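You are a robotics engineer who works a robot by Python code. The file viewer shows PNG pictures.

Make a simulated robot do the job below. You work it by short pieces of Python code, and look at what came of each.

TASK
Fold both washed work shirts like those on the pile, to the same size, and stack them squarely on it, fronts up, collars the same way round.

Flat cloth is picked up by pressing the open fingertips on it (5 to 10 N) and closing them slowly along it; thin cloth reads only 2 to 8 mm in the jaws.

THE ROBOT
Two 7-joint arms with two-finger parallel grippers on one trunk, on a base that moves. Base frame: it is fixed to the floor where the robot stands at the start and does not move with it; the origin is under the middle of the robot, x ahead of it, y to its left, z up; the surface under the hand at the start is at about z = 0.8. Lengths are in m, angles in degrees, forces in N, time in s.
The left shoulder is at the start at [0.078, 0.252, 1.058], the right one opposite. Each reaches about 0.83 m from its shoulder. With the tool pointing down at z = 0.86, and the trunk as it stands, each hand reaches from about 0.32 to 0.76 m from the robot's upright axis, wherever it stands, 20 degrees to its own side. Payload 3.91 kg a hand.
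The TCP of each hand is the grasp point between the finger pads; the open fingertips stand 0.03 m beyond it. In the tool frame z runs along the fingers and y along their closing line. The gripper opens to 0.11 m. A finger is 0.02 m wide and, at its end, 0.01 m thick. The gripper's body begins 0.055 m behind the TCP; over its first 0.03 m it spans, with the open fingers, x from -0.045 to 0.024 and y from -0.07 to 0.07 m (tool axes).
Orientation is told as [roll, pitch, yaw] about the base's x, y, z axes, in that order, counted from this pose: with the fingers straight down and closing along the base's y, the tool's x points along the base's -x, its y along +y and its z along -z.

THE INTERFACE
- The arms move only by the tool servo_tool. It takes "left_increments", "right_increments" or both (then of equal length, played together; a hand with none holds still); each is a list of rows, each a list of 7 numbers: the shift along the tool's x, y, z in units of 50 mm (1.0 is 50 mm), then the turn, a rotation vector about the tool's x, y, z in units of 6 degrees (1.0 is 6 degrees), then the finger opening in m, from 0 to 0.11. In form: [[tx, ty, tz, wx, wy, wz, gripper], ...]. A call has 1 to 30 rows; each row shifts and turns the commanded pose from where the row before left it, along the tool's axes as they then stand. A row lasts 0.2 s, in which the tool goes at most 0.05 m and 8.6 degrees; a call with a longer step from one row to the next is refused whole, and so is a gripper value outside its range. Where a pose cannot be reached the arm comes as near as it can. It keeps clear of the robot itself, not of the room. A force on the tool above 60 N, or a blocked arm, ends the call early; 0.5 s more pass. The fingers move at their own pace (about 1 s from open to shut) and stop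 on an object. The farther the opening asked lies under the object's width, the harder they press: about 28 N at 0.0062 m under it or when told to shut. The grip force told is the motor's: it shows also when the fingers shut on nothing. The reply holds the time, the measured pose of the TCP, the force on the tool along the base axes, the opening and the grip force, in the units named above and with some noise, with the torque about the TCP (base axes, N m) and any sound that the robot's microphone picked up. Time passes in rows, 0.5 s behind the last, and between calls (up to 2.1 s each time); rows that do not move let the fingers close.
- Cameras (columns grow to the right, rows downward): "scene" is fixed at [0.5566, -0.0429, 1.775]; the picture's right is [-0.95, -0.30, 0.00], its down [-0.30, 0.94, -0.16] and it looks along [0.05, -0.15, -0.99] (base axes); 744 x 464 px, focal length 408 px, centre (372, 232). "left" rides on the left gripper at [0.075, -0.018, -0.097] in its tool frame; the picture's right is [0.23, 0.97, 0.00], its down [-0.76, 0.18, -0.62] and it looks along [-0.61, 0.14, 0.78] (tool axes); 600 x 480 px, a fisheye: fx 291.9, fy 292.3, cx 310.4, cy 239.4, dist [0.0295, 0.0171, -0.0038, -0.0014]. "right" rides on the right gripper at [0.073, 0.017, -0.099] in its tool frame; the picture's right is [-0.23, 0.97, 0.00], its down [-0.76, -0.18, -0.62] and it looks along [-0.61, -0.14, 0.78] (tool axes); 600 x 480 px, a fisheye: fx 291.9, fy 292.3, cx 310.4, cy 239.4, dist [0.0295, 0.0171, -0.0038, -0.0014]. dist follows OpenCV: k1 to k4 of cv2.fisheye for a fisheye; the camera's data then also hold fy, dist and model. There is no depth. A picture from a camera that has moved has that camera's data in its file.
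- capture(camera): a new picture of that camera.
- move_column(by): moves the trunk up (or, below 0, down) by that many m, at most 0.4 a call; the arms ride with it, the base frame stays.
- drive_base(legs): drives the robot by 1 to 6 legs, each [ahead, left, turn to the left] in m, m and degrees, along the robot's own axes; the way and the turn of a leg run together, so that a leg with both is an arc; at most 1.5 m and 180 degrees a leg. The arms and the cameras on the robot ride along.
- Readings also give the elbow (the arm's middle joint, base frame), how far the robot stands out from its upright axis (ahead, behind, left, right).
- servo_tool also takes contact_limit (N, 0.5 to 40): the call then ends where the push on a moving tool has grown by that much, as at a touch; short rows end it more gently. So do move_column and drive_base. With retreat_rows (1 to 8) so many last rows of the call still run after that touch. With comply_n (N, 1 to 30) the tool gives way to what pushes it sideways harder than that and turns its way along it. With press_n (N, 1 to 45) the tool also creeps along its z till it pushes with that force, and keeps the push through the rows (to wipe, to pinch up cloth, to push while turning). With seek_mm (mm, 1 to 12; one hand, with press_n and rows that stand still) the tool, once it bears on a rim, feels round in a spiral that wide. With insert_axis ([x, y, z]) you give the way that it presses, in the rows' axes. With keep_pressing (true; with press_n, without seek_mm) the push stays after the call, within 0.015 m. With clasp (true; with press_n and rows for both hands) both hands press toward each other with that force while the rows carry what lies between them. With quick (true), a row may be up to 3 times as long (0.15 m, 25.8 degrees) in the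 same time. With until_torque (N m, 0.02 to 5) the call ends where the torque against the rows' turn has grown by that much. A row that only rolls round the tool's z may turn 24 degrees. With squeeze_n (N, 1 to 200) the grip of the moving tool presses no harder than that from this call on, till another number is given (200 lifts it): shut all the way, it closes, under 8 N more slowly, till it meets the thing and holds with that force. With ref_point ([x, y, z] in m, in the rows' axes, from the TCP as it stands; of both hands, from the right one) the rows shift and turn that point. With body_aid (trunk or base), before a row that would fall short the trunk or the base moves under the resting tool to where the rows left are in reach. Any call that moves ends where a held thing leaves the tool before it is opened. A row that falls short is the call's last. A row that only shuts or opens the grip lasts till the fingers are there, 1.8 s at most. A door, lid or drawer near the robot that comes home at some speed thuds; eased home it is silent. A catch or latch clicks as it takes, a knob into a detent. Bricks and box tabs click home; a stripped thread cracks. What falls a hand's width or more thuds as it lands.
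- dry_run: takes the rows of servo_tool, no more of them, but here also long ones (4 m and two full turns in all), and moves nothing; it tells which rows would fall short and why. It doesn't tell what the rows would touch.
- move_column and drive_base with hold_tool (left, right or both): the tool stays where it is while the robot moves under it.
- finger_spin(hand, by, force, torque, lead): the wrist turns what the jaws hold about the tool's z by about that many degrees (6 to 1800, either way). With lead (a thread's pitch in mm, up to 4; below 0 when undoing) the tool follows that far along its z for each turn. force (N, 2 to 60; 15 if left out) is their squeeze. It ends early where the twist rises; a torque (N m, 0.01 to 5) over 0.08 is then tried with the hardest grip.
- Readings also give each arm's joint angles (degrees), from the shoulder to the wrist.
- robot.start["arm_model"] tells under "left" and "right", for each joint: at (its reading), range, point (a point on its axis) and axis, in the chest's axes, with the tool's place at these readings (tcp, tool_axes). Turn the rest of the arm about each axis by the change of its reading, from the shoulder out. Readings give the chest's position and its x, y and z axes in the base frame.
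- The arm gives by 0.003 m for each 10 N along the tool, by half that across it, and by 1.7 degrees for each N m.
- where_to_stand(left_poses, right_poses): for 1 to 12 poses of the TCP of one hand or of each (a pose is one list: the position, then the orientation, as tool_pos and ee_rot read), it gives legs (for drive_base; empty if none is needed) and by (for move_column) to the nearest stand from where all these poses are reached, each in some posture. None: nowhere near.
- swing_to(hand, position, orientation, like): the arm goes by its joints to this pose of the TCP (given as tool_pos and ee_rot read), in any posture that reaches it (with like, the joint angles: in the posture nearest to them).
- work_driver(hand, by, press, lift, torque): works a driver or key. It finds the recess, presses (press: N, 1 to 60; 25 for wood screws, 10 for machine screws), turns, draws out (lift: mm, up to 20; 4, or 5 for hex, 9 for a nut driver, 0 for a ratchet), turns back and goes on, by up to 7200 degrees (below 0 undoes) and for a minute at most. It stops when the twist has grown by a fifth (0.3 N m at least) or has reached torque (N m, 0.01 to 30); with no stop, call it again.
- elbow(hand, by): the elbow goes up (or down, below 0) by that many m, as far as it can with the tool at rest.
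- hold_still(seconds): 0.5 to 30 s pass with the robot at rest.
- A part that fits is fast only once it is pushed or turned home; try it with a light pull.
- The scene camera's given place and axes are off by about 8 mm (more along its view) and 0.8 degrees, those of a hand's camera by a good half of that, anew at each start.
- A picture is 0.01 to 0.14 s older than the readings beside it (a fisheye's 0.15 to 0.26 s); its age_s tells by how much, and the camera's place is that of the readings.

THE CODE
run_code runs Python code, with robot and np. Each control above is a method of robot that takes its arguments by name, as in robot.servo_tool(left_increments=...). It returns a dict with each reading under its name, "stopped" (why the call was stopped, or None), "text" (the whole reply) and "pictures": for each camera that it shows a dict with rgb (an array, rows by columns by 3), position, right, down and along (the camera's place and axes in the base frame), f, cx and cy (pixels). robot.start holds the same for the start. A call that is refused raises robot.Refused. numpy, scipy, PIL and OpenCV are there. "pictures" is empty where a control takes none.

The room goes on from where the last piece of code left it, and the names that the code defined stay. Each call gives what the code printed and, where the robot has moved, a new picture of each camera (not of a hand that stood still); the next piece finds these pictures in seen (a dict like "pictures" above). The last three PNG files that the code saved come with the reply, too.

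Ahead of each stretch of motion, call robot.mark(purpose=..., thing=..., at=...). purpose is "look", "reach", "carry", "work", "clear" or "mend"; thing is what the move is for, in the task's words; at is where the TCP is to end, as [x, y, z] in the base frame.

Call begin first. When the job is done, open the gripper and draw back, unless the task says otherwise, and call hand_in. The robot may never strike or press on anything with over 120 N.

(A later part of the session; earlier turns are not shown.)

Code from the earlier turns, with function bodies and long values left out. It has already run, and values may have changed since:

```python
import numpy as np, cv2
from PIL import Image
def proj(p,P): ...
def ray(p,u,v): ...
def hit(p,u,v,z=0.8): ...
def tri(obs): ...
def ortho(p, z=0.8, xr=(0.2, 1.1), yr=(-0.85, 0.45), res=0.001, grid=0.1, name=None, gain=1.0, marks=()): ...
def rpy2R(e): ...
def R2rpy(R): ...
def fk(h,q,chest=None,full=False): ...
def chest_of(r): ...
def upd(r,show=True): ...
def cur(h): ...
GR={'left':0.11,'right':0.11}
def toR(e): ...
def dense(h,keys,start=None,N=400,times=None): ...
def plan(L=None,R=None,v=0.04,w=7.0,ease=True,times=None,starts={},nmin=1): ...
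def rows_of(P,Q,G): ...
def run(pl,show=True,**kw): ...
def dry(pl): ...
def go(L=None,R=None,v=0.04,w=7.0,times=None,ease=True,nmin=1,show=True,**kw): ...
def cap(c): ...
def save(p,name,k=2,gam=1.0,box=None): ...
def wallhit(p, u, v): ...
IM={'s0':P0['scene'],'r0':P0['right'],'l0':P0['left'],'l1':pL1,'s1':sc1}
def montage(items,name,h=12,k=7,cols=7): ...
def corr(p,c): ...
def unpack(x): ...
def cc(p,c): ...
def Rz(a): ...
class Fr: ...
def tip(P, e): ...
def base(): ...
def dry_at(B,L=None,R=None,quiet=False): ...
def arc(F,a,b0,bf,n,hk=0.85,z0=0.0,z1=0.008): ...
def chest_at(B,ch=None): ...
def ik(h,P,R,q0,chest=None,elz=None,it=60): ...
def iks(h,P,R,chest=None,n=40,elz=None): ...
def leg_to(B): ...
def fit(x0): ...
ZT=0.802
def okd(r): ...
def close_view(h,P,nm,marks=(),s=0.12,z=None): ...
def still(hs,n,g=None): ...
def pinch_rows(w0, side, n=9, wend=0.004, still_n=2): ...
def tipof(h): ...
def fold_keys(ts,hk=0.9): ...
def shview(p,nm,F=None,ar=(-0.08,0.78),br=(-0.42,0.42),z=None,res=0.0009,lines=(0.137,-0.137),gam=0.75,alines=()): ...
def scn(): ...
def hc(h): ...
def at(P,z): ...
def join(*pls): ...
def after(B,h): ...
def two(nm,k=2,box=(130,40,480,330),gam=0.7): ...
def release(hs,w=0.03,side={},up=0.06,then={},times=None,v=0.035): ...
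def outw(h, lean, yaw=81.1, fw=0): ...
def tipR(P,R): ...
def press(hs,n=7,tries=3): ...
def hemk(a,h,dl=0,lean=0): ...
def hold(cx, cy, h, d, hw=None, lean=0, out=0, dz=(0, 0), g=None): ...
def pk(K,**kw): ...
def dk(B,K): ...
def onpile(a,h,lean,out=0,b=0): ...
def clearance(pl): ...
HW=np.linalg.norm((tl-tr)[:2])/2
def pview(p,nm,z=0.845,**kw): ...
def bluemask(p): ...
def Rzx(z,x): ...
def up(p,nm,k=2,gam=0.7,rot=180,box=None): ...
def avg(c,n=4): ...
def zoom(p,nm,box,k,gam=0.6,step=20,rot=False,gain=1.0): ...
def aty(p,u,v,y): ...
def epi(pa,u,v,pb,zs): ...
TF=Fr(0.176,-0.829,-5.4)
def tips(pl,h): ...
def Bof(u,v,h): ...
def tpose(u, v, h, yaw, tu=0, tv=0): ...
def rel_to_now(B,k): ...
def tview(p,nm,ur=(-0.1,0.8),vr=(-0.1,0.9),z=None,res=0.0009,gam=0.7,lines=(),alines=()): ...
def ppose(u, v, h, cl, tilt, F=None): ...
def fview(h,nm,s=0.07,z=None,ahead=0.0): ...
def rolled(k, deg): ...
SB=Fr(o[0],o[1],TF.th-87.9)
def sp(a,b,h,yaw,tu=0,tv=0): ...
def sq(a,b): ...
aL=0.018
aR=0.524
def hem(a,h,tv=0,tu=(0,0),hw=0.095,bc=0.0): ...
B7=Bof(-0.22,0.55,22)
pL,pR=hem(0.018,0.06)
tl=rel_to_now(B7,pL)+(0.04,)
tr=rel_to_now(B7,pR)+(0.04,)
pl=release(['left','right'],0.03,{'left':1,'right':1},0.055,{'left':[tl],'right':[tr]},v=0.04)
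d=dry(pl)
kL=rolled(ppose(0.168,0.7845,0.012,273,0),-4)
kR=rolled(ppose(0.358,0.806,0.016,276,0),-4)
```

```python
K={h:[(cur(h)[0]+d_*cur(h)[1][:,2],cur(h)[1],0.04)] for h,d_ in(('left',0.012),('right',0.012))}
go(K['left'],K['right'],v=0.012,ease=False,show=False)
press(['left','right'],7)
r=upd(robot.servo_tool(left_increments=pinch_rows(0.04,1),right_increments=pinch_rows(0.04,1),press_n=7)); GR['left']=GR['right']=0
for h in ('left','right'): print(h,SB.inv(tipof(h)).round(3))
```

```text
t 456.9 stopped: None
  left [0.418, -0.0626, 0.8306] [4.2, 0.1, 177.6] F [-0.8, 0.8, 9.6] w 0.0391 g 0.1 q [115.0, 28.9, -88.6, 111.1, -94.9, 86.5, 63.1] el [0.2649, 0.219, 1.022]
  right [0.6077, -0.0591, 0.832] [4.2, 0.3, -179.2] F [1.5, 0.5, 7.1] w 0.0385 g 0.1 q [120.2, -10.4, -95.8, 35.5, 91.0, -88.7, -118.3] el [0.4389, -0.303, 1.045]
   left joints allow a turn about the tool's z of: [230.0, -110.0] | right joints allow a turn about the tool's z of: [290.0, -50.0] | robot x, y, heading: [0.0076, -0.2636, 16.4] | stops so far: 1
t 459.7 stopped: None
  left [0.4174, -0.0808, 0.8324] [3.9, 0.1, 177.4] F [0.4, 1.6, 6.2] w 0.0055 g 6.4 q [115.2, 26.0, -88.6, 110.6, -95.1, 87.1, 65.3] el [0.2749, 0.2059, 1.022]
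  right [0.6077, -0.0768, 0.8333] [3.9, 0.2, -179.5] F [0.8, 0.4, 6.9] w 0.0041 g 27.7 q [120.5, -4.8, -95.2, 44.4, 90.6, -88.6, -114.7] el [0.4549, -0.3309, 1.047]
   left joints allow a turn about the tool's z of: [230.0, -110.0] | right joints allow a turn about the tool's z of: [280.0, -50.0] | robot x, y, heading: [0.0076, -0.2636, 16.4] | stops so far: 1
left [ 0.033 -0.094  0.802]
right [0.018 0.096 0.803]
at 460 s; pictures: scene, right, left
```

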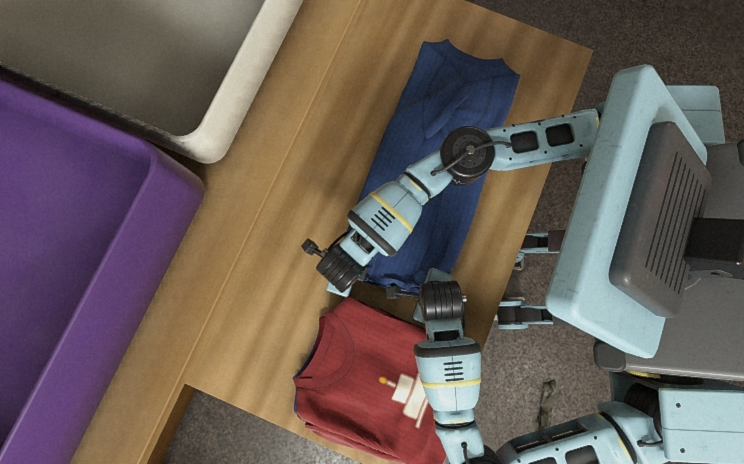

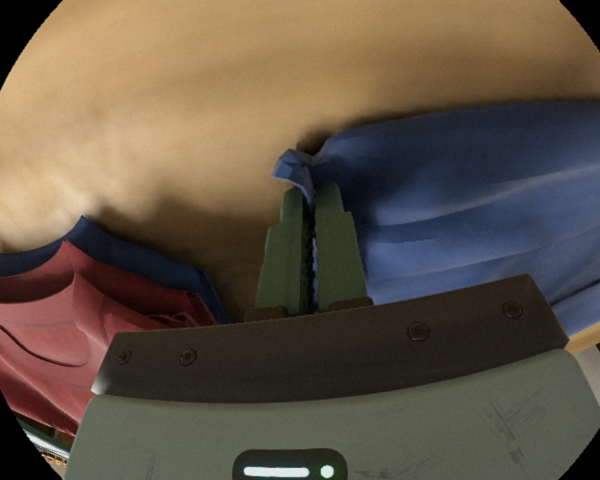

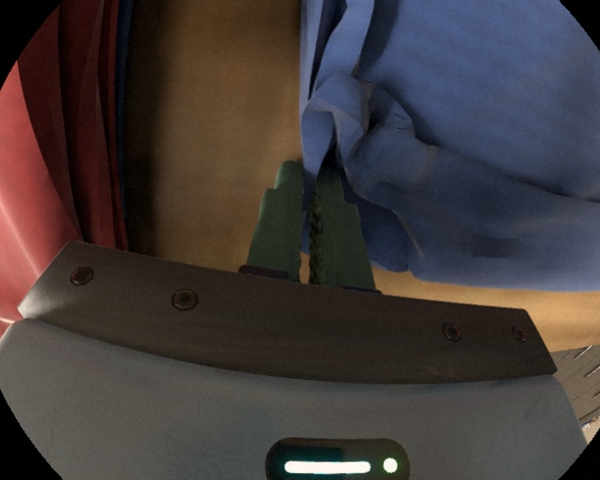

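```python
def hem2(aL,hL,aR,hR,tv=0,yl=182,yr=182): return [sp(aL,-0.095,hL,yl,0,tv),sp(aR,0.096,hR,yr,0,tv)]
K=[hem2(0.055,0.028,0.045,0.032,-3,182,184),hem2(0.148,0.113,0.155,0.124,-2)]
pl=pk(K,v=0.025); d=dry(pl)
if okd(d):
    robot.mark(purpose='work',thing='blue shirt, fold the hem up to the shoulders',at=K[-1][1][0].tolist())
    r=run(pl); IM['s19']=avg('scene',3); zoom(IM['s19'],'a.png',(290,20,540,340),3.5,gam=0.75)
```

```text
9 rows: every row is in reach
t 462.2 stopped: None
  left [0.4105, -0.1966, 0.9422] [2.0, -0.1, 176.9] F [0.1, -0.2, -0.2] w 0.0052 g 5.9 q [125.5, 6.1, -81.1, 102.2, -84.3, 96.4, 77.1] el [0.33, 0.104, 1.0849]
  right [0.6009, -0.2152, 0.9521] [2.1, -0.3, 176.9] F [0.5, -0.1, -0.2] w 0.0039 g 28.1 q [130.5, 23.7, -88.5, 80.1, 96.4, -98.0, -103.5] el [0.4859, -0.4922, 1.1072]
   left joints allow a turn about the tool's z of: [250.0, -120.0] | right joints allow a turn about the tool's z of: [280.0, -60.0] | robot x, y, heading: [0.0076, -0.2635, 16.4] | stops so far: 1
at 462 s; pictures: scene, right, left, a.png
```

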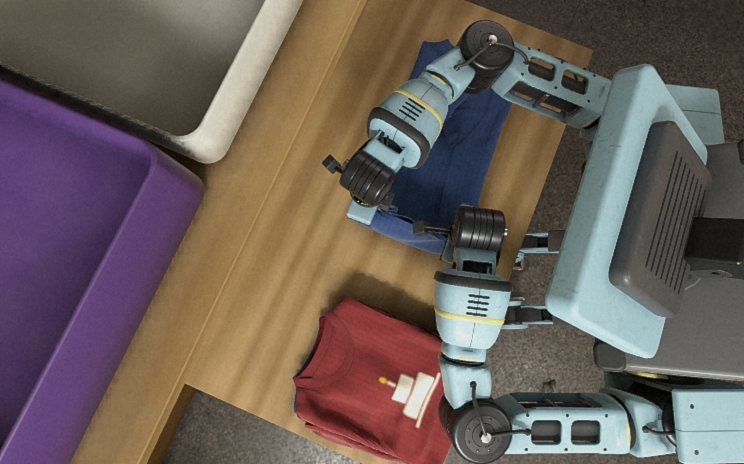

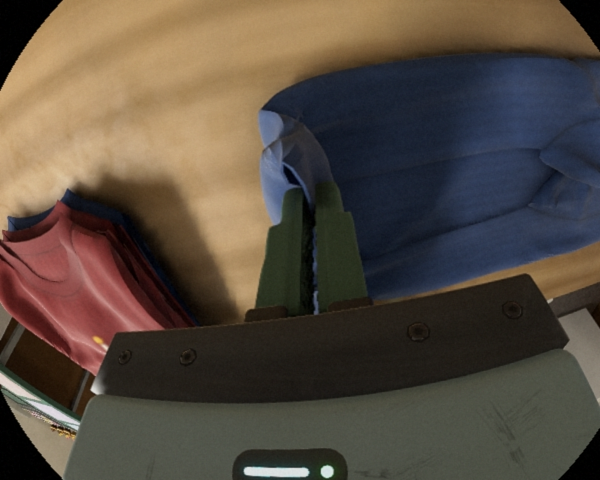

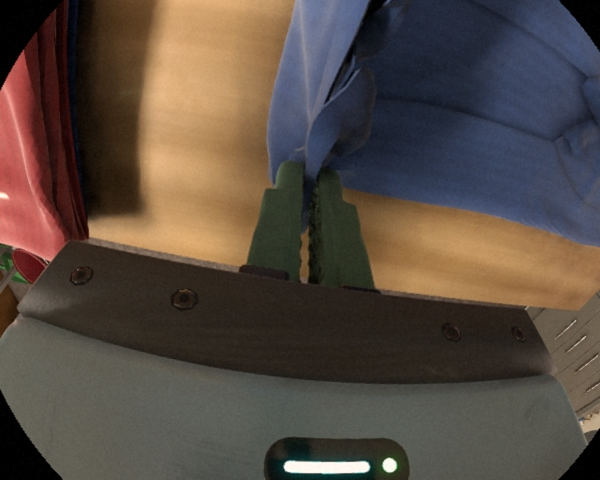

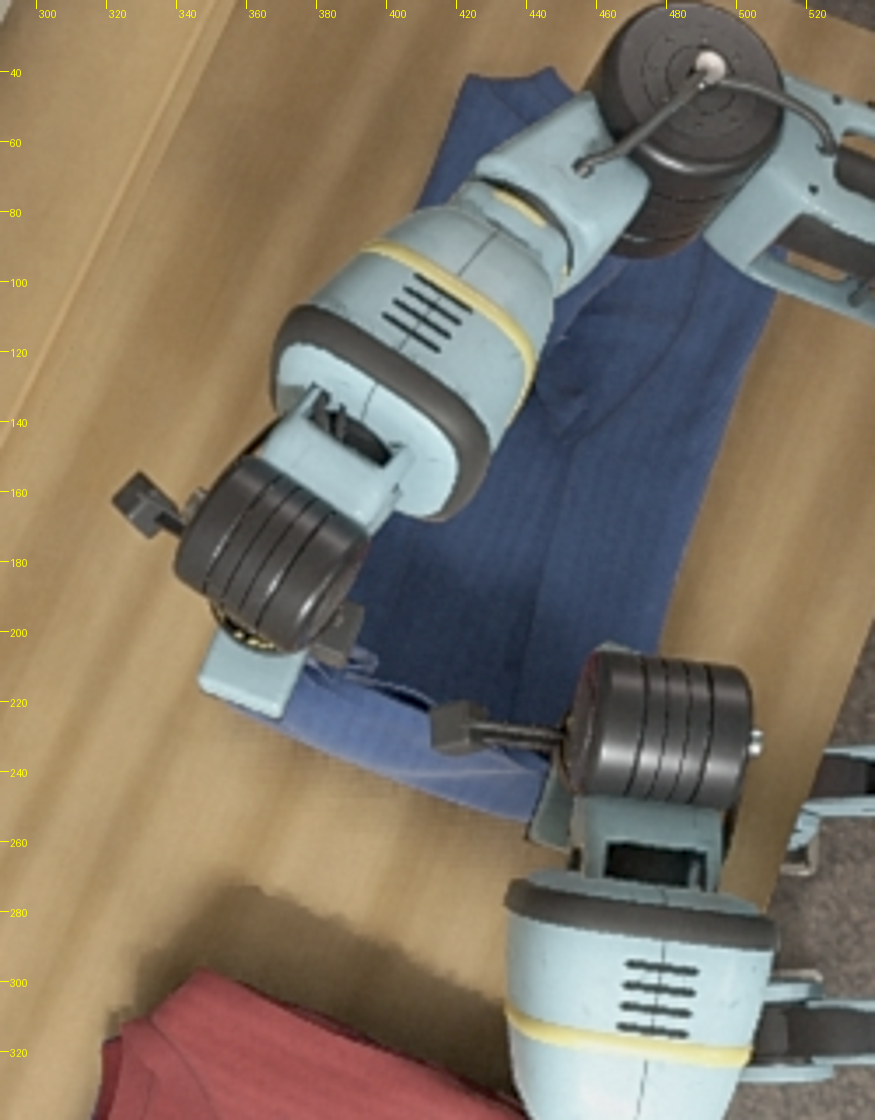

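```python
print(GR,HW,base())
```

```text
{'left': 0.0, 'right': 0.0} 0.10525600045473253 [0.0076, -0.2635, 16.4]
at 462 s; pictures: none, as the robot has not moved
```

```python
p=avg('scene',4); save(p,'s.png') if False else Image.fromarray(p['rgb']).resize((1488,928),Image.LANCZOS).save('s.png')
shview(p,'sb.png',SB,ar=(-0.1,0.75),br=(-0.3,0.3),z=ZT+0.012,alines=(0.318,0.674))
```

```text
at 462 s; pictures: s.png, sb.png
```

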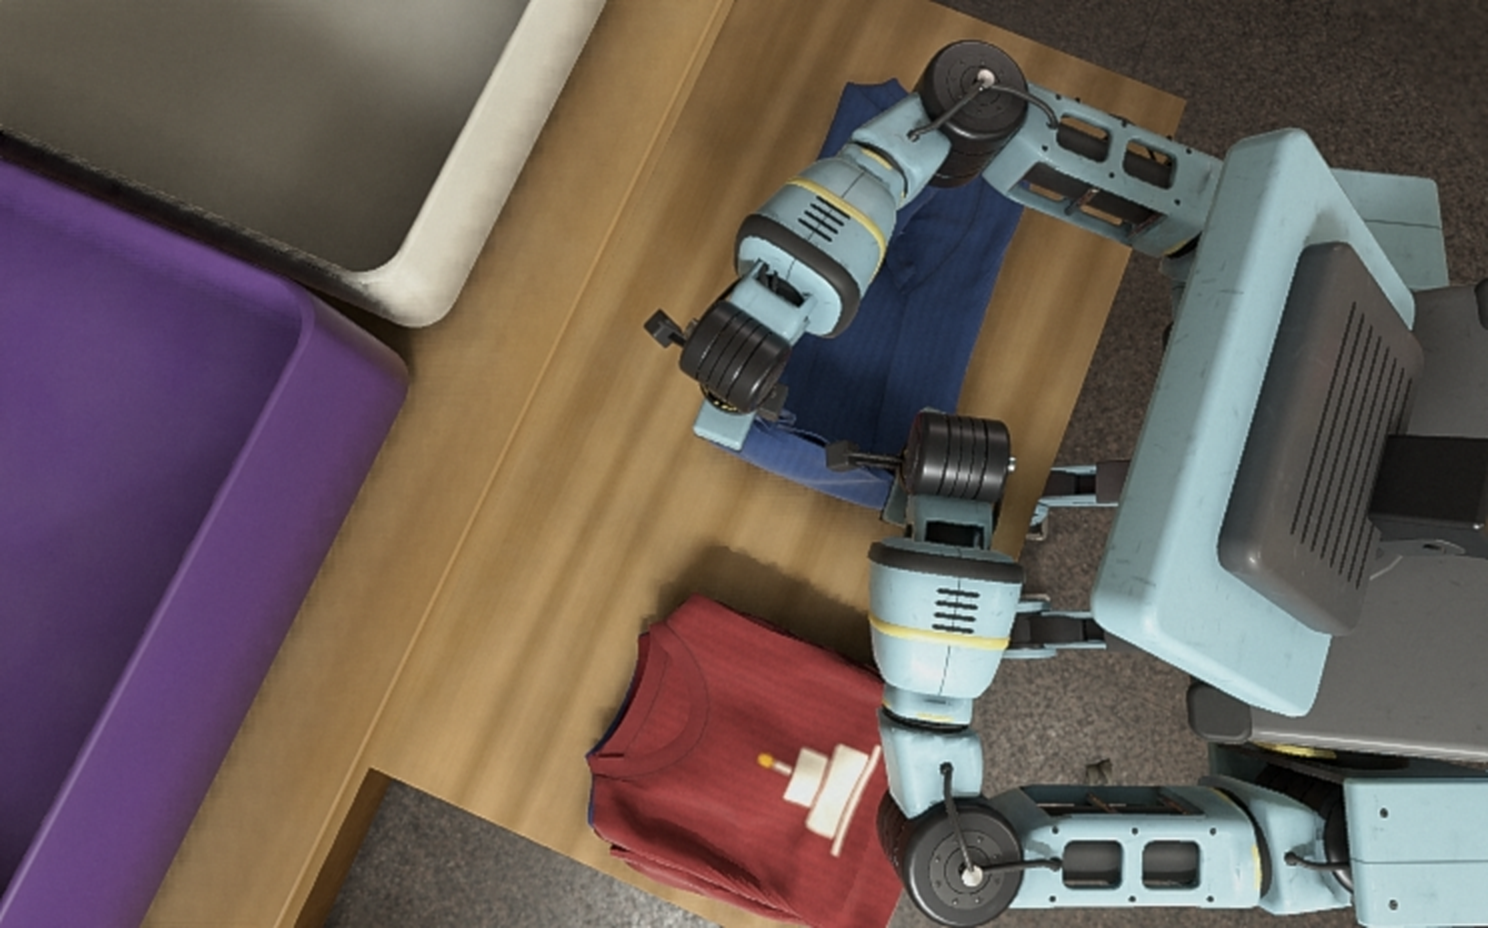

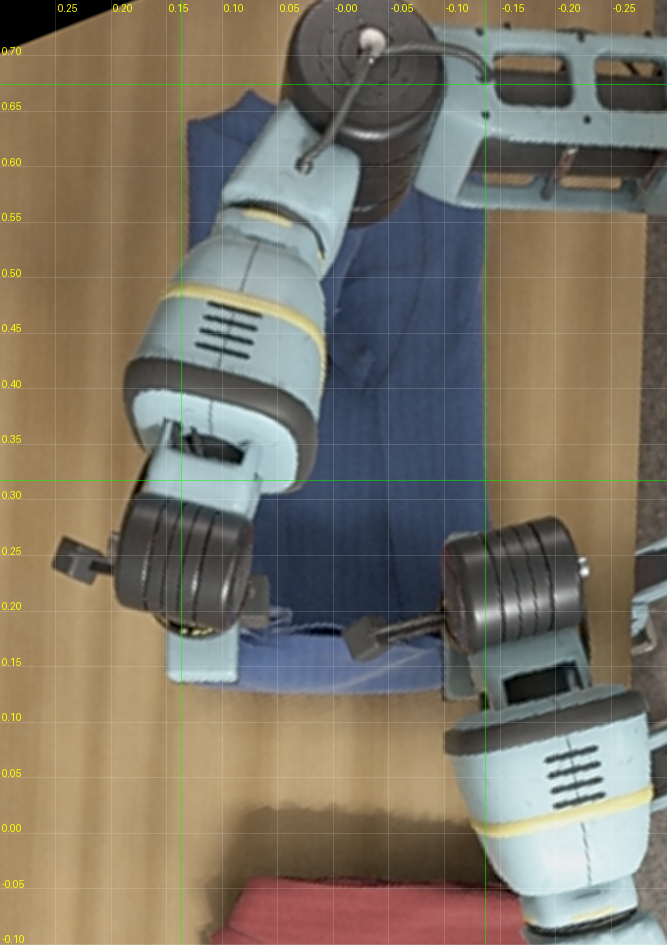

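```python
B=Bof(-0.22+0.012,0.23,22); leg=leg_to(B); print(leg, [SB.inv(after(B,h)).round(3) for h in('left','right')])
robot.mark(purpose='work',thing='blue work shirt (half fold: hem to the collar)',at=after(B,'right'))
r=upd(robot.drive_base(legs=[leg]))
print(base(),[SB.inv(tipof(h)).round(3) for h in('left','right')])
p=avg('scene',3); shview(p,'sb.png',SB,ar=(-0.1,0.75),br=(-0.3,0.3),z=ZT+0.012,alines=(0.318,0.674))
```

```text
[-0.10634823888933816, -0.29905709877356407, 0.20000000000000284] [array([ 0.463, -0.094,  0.942]), array([0.47 , 0.098, 0.952])]
t 465.9 stopped: None
  left [0.3945, -0.5197, 0.9421] [2.0, -0.1, 177.3] F [0.2, -0.7, -0.3] w 0.0052 g 5.6 q [125.5, 6.1, -81.1, 102.3, -84.4, 96.4, 77.1] el [0.3122, -0.2191, 1.0851]
  right [0.5856, -0.5364, 0.9527] [2.1, -0.3, 177.3] F [0.1, -0.1, 0.0] w 0.0039 g 28.4 q [130.5, 23.6, -88.5, 79.9, 96.4, -98.1, -103.6] el [0.4731, -0.814, 1.1071]
   robot x, y, heading: [-0.0047, -0.5844, 16.9] | stops so far: 1
[-0.0047, -0.5844, 16.9] [array([ 0.472, -0.092,  0.912]), array([0.477, 0.1  , 0.923])]
at 466 s; pictures: scene, right, left, sb.png
```

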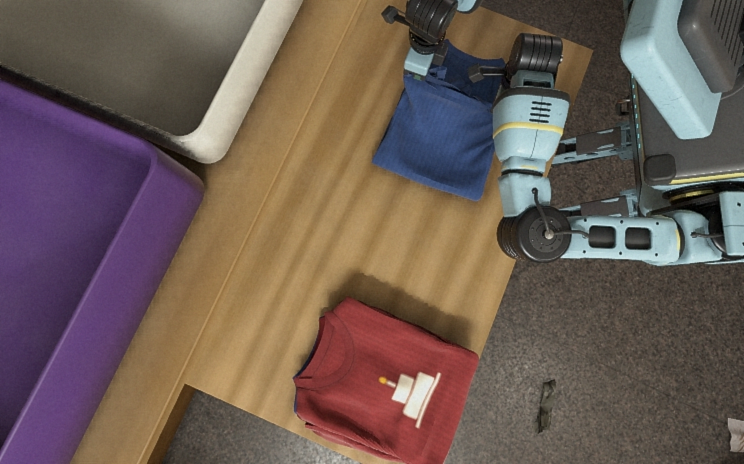

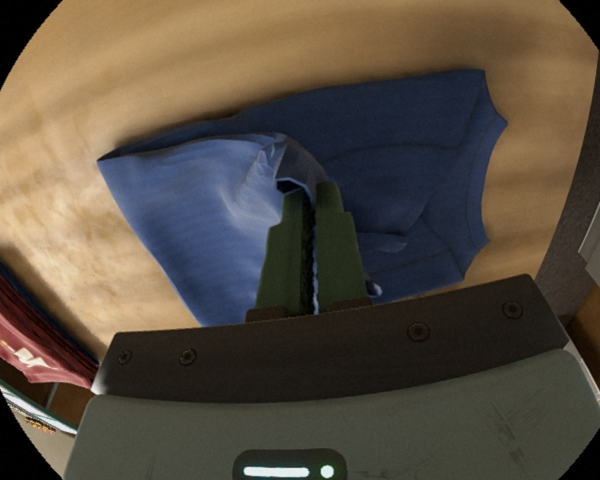

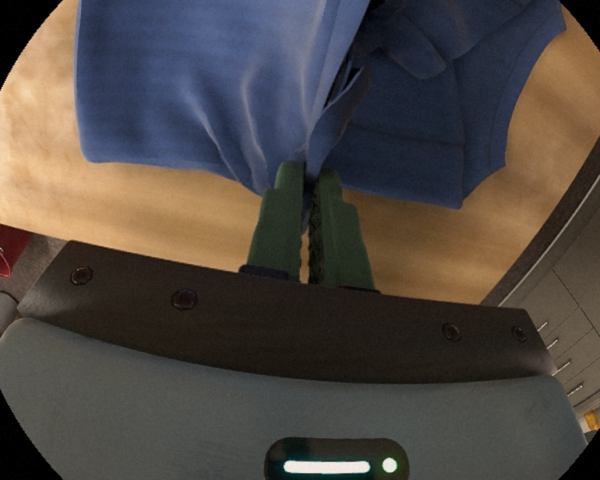

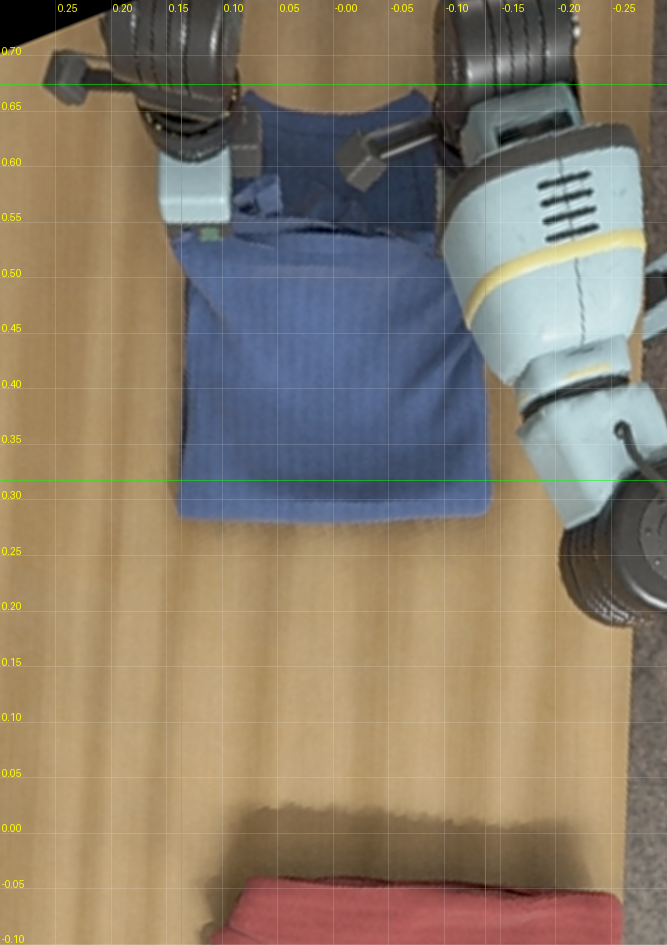

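```python
K=[hem2(0.53,0.075,0.542,0.08,-6),hem2(0.567,0.032,0.582,0.032,-10)]
pl=pk(K,v=0.03); r=dry(pl)
if okd(r):
    robot.mark(purpose='work',thing='blue work shirt (half fold: hem to the collar)',at=[float(x) for x in K[-1][1][0]])
    run(pl)
    print([SB.inv(tipof(h)).round(3) for h in('left','right')])
    p=avg('scene',4); shview(p,'sb.png',SB,ar=(0.2,0.75),br=(-0.25,0.25),z=ZT+0.015,res=0.0006,alines=(0.318,0.674))
```

```text
6 rows: every row is in reach
t 467.6 stopped: None
  left [0.386, -0.6107, 0.8635] [9.9, -0.2, 176.7] F [0.0, -0.3, 0.1] w 0.0053 g 5.9 q [116.2, -3.9, -86.7, 97.0, -93.6, 84.6, 80.1] el [0.3239, -0.2768, 1.03]
  right [0.5763, -0.6366, 0.8636] [9.9, -0.5, 176.7] F [0.4, 0.1, 0.2] w 0.0039 g 28.1 q [124.1, 36.9, -94.7, 93.8, 89.5, -96.0, -103.1] el [0.4651, -0.89, 1.07]
   left joints allow a turn about the tool's z of: [250.0, -90.0] | right joints allow a turn about the tool's z of: [270.0, -60.0] | robot x, y, heading: [-0.0047, -0.5845, 16.9] | stops so far: 1
[array([ 0.567, -0.095,  0.834]), array([0.582, 0.096, 0.834])]
at 469 s; pictures: scene, right, left, sb.png
```

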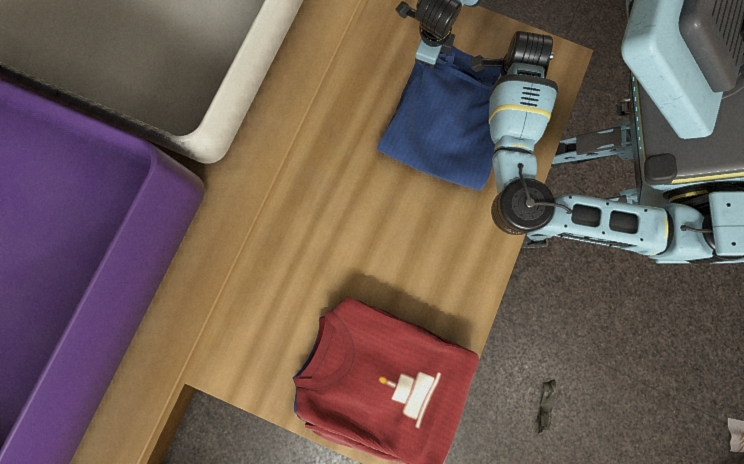

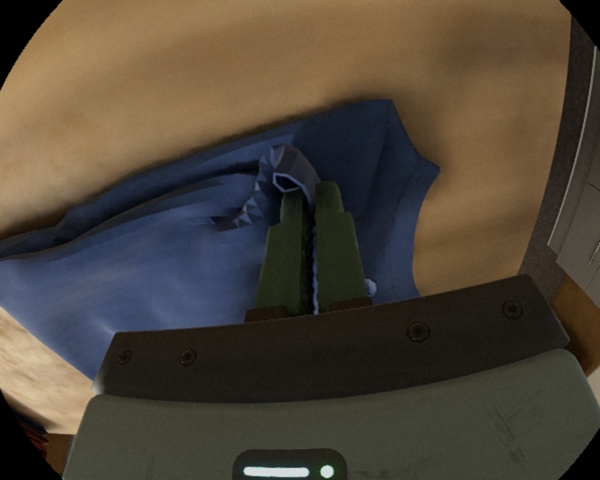

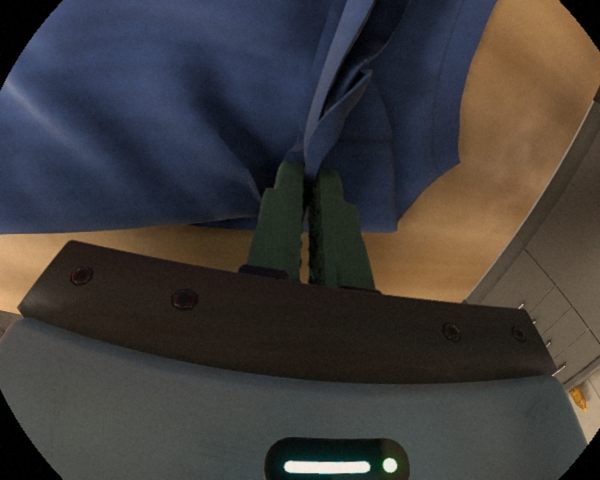

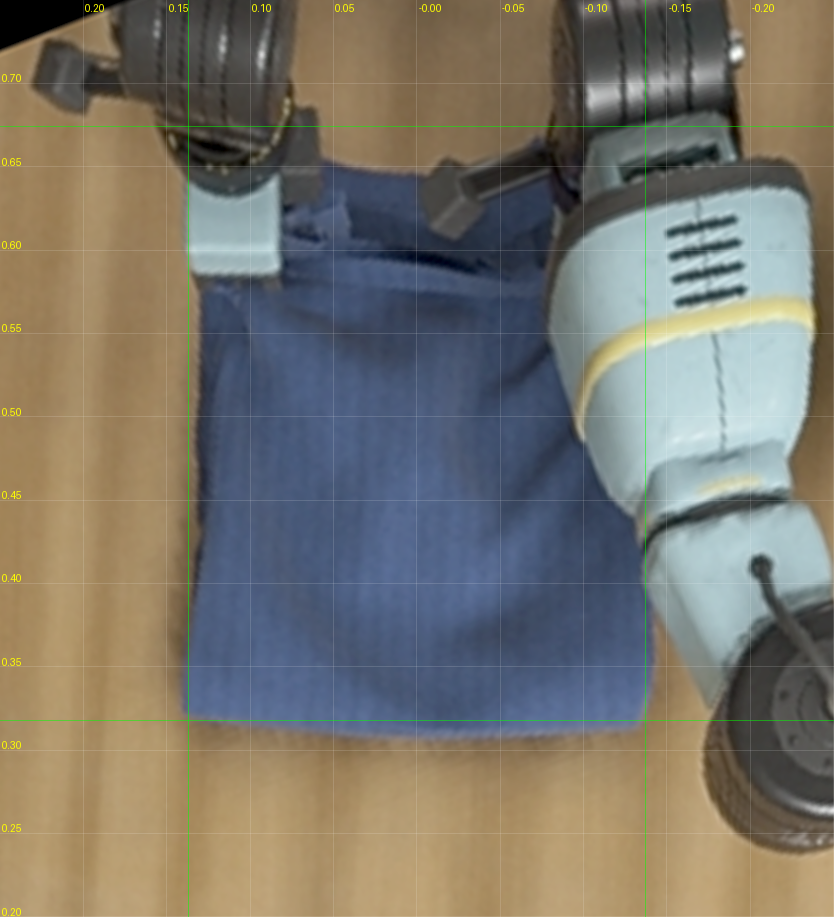

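```python
K=[hem2(0.580,0.02,0.593,0.02,-10)]
robot.mark(purpose='work',thing='blue work shirt (half fold: set the hem down)',at=[float(x) for x in K[-1][1][0]])
run(pk(K,v=0.012),show=False)
pl=release(['left','right'],0.03,{'left':1,'right':1},up=0.07)
robot.mark(purpose='clear',thing='blue work shirt',at=[float(x) for x in pl['right'][0][-1]])
run(pl)
p=avg('scene',4); shview(p,'sb.png',SB,ar=(0.2,0.75),br=(-0.25,0.25),z=ZT+0.015,res=0.0006,alines=(0.318,0.674))
```

```text
t 473.1 stopped: None
  left [0.3851, -0.6382, 0.924] [10.1, -0.6, 176.6] F [-0.2, -0.5, -0.3] w 0.0304 g 0.0 q [121.9, -9.2, -80.4, 92.2, -88.1, 89.9, 81.1] el [0.329, -0.3072, 1.059]
  right [0.5741, -0.6627, 0.9235] [10.2, 0.1, 176.2] F [0.3, -0.4, -0.3] w 0.03 g 0.2 q [131.3, 41.0, -93.2, 96.8, 94.3, -101.6, -103.8] el [0.4561, -0.9128, 1.098]
   left joints allow a turn about the tool's z of: [250.0, -90.0] | right joints allow a turn about the tool's z of: [280.0, -60.0] | robot x, y, heading: [-0.0047, -0.5845, 16.9] | stops so far: 1
at 473 s; pictures: scene, right, left, sb.png
```

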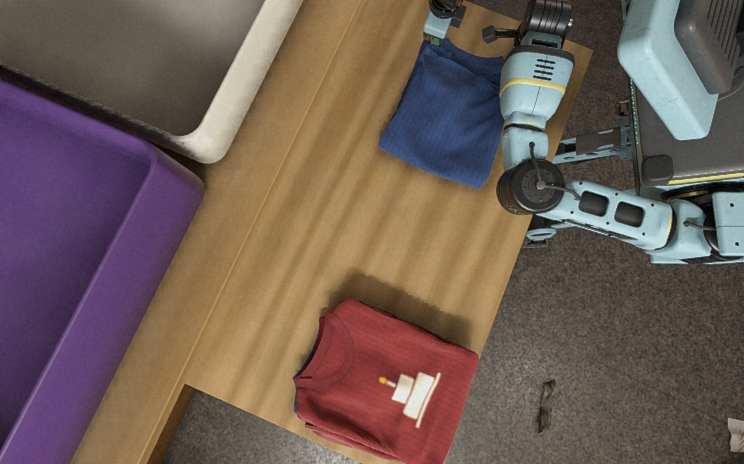

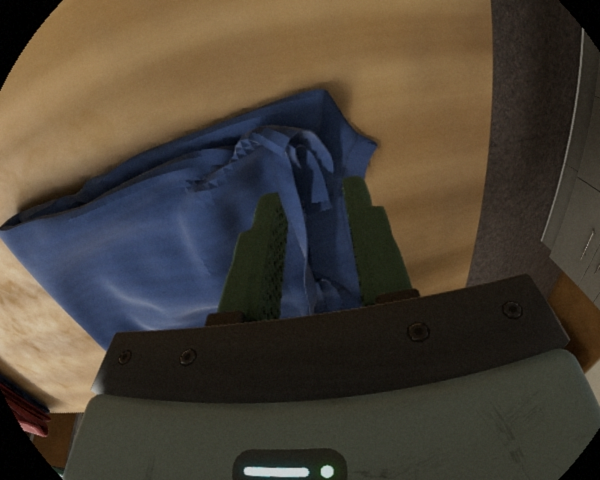

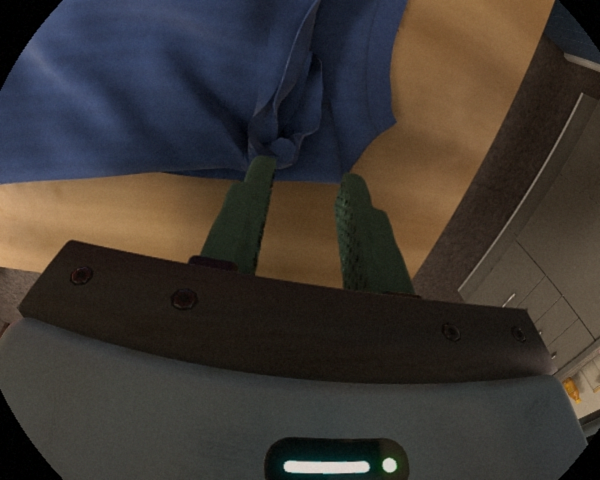

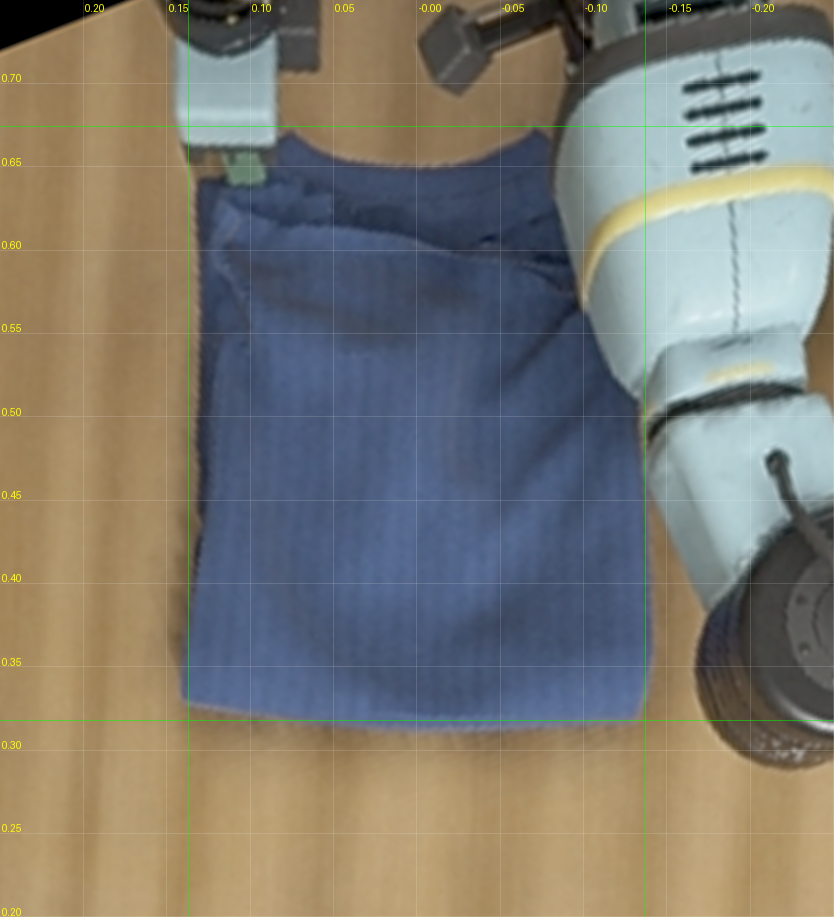

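```python
pl_=avg('left',4); pr_=avg('right',4)
def big(p,nm,box,s=3,gam=0.65):
    im=(255*(p['rgb']/255.)**gam).astype(np.uint8); I=Image.fromarray(im).crop(box); I.resize((I.width*s,I.height*s),Image.LANCZOS).save(nm)
big(pl_,'l.png',(100,0,450,230),4); big(pr_,'r.png',(0,70,400,360),3)
shview(pl_,'lo.png',SB,ar=(0.28,0.72),br=(-0.2,0.2),z=ZT+0.012,res=0.0005,alines=(0.318,0.674))
```

```text
at 473 s; pictures: l.png, r.png, lo.png
```

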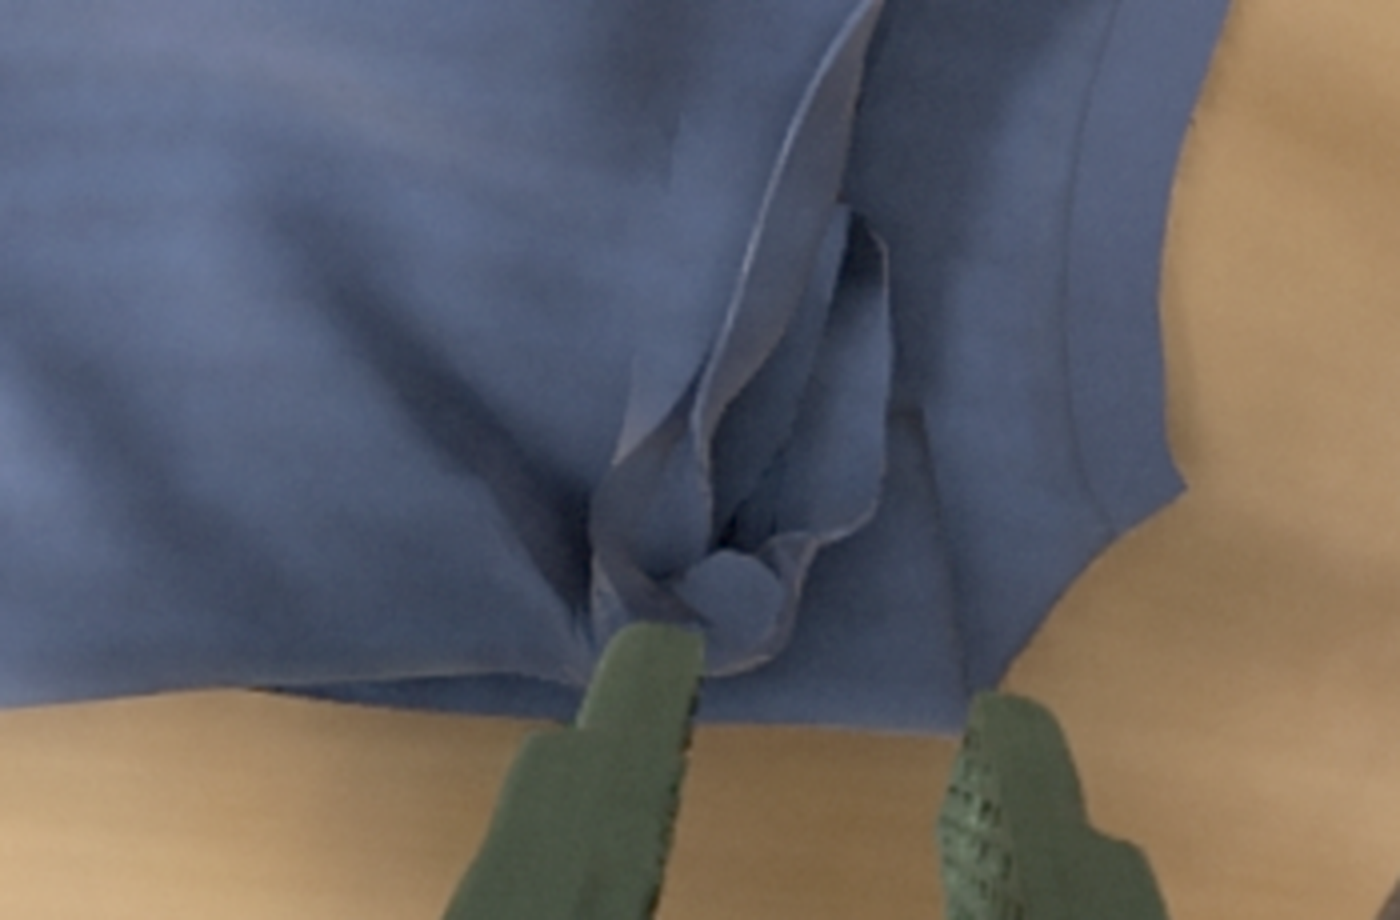

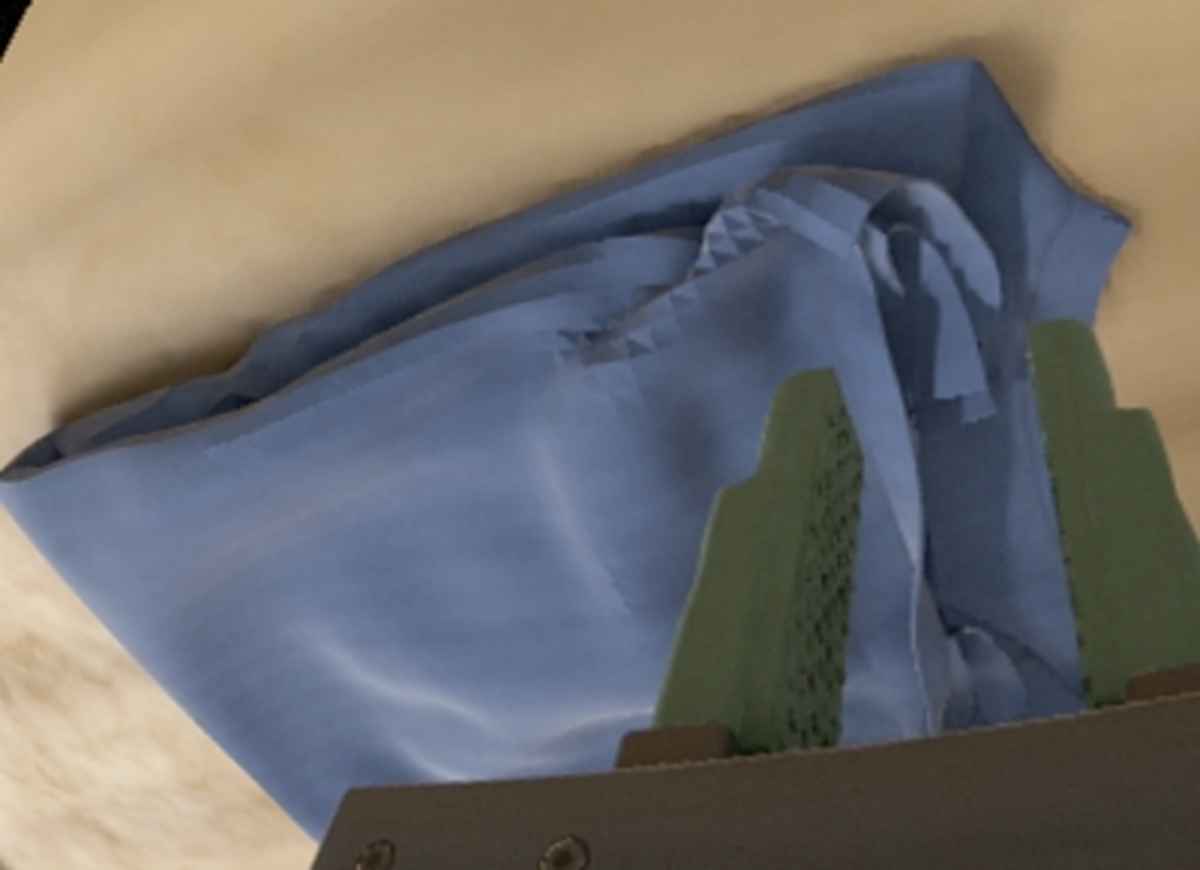

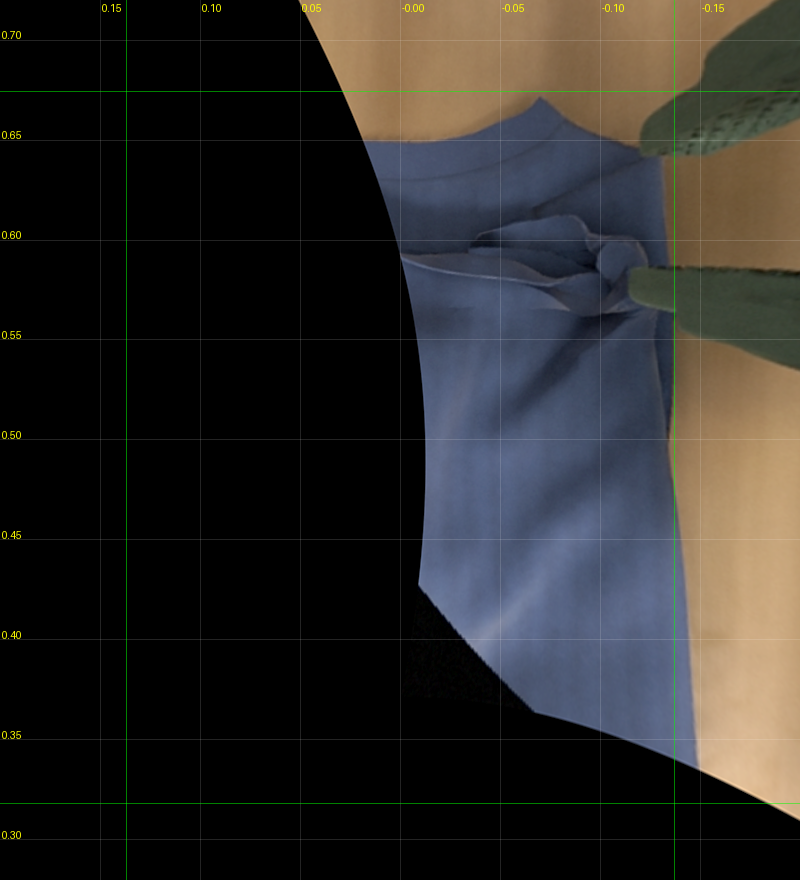

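```python
HW=0.105
def foldp(aL,aR,h,w=0.046,bL=-0.103,bR=0.107,yl=182,yr=179):
    return [rolled(sp(aL+w/2,bL,h,yl),-4)+(w,),rolled(sp(aR+w/2,bR,h,yr),-4)+(w,)]
def hT(u,v,h,d,lean=0,out=0,g=None):
    P=TF(u,v); return hold(P[0],P[1],h,d+TF.th,lean=lean,out=out,g=g)
print(TF.inv(base()[:2]), sq(0.35,0))
Kp=[foldp(0.312,0.319,0.06),foldp(0.312,0.319,0.003)]
for k in Kp[1]:
    print('finger heights', [(k[0]+0.03*k[1][:,2]+s*0.028*k[1][:,1]).round(4) for s in(1,-1)])
for name,path in {
 'A':[hT(0.265,0.43,0.10,181),hT(0.275,0.41,0.20,170),hT(0.29,0.41,0.28,145,8),hT(0.30,0.42,0.35,125,20),hT(0.32,0.43,0.43,112,32)],
 'B':[hT(0.265,0.45,0.10,181),hT(0.275,0.46,0.20,178),hT(0.285,0.47,0.29,165,0),hT(0.29,0.47,0.35,140,12),hT(0.31,0.45,0.40,122,25),hT(0.32,0.43,0.43,112,32)],
 }.items():
    print(name); dk(base(),Kp+path)
    for k in path: print('  clr',clearance({'left':([k[0][0]],[k[0][1]],0),'right':([k[1][0]],[k[1][1]],0)}),end='')
    print()
```

```text
[-0.20290753  0.22640953  0.        ] [0.2758253  0.45223506]
finger heights [array([ 0.3895, -0.4117,  0.807 ]), array([ 0.3929, -0.3559,  0.803 ])]
finger heights [array([ 0.5973, -0.4307,  0.807 ]), array([ 0.6036, -0.3751,  0.803 ])]
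A
[-0.0047, -0.5845, 16.9] ['every row is in reach']
  clr 0.222  clr 0.122  clr 0.055  clr 0.062  clr 0.067
B
[-0.0047, -0.5845, 16.9] ["right hand would fall short: row 5 (row 5: the arm would meet the robot's body; short by 0.029 m and 4.0 degrees; another posture of the arm reaches t"]
  clr 0.222  clr 0.122  clr 0.033  clr 0.02  clr 0.065  clr 0.067
at 473 s; pictures: scene
```

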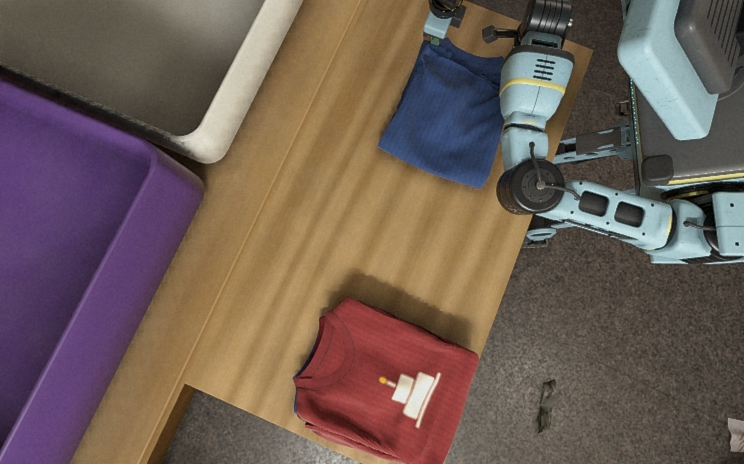

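```python
K=[foldp(0.35,0.357,0.085),foldp(0.312,0.319,0.045)]
pl=pk(K,v=0.045); r=dry(pl)
if okd(r):
    robot.mark(purpose='reach',thing='blue work shirt (fold end)',at=[float(x) for x in K[-1][1][0]])
    run(pl)
    a=fview('left','fl.png',z=ZT+0.012); b=fview('right','fr.png',z=ZT+0.012)
```

```text
8 rows: every row is in reach
t 475.3 stopped: None
  left [0.3918, -0.3818, 0.8761] [4.0, 0.0, 176.6] F [-0.1, -0.6, 0.0] w 0.0459 g 0.1 q [115.8, 29.9, -82.2, 113.7, -91.4, 92.9, 63.1] el [0.242, -0.101, 1.033]
  right [0.5996, -0.4001, 0.8777] [3.9, -0.3, 173.7] F [0.6, 0.0, 0.2] w 0.0455 g 0.0 q [123.3, -5.7, -91.5, 40.8, 90.9, -93.5, -110.3] el [0.4379, -0.649, 1.0682]
   left joints allow a turn about the tool's z of: [230.0, -110.0] | right joints allow a turn about the tool's z of: [280.0, -60.0] | robot x, y, heading: [-0.0047, -0.5846, 16.9] | stops so far: 1
left lands at [0.1729 0.4612 0.814 ]
right lands at [0.381  0.4625 0.8141]
at 475 s; pictures: scene, right, left, fl.png, fr.png
```

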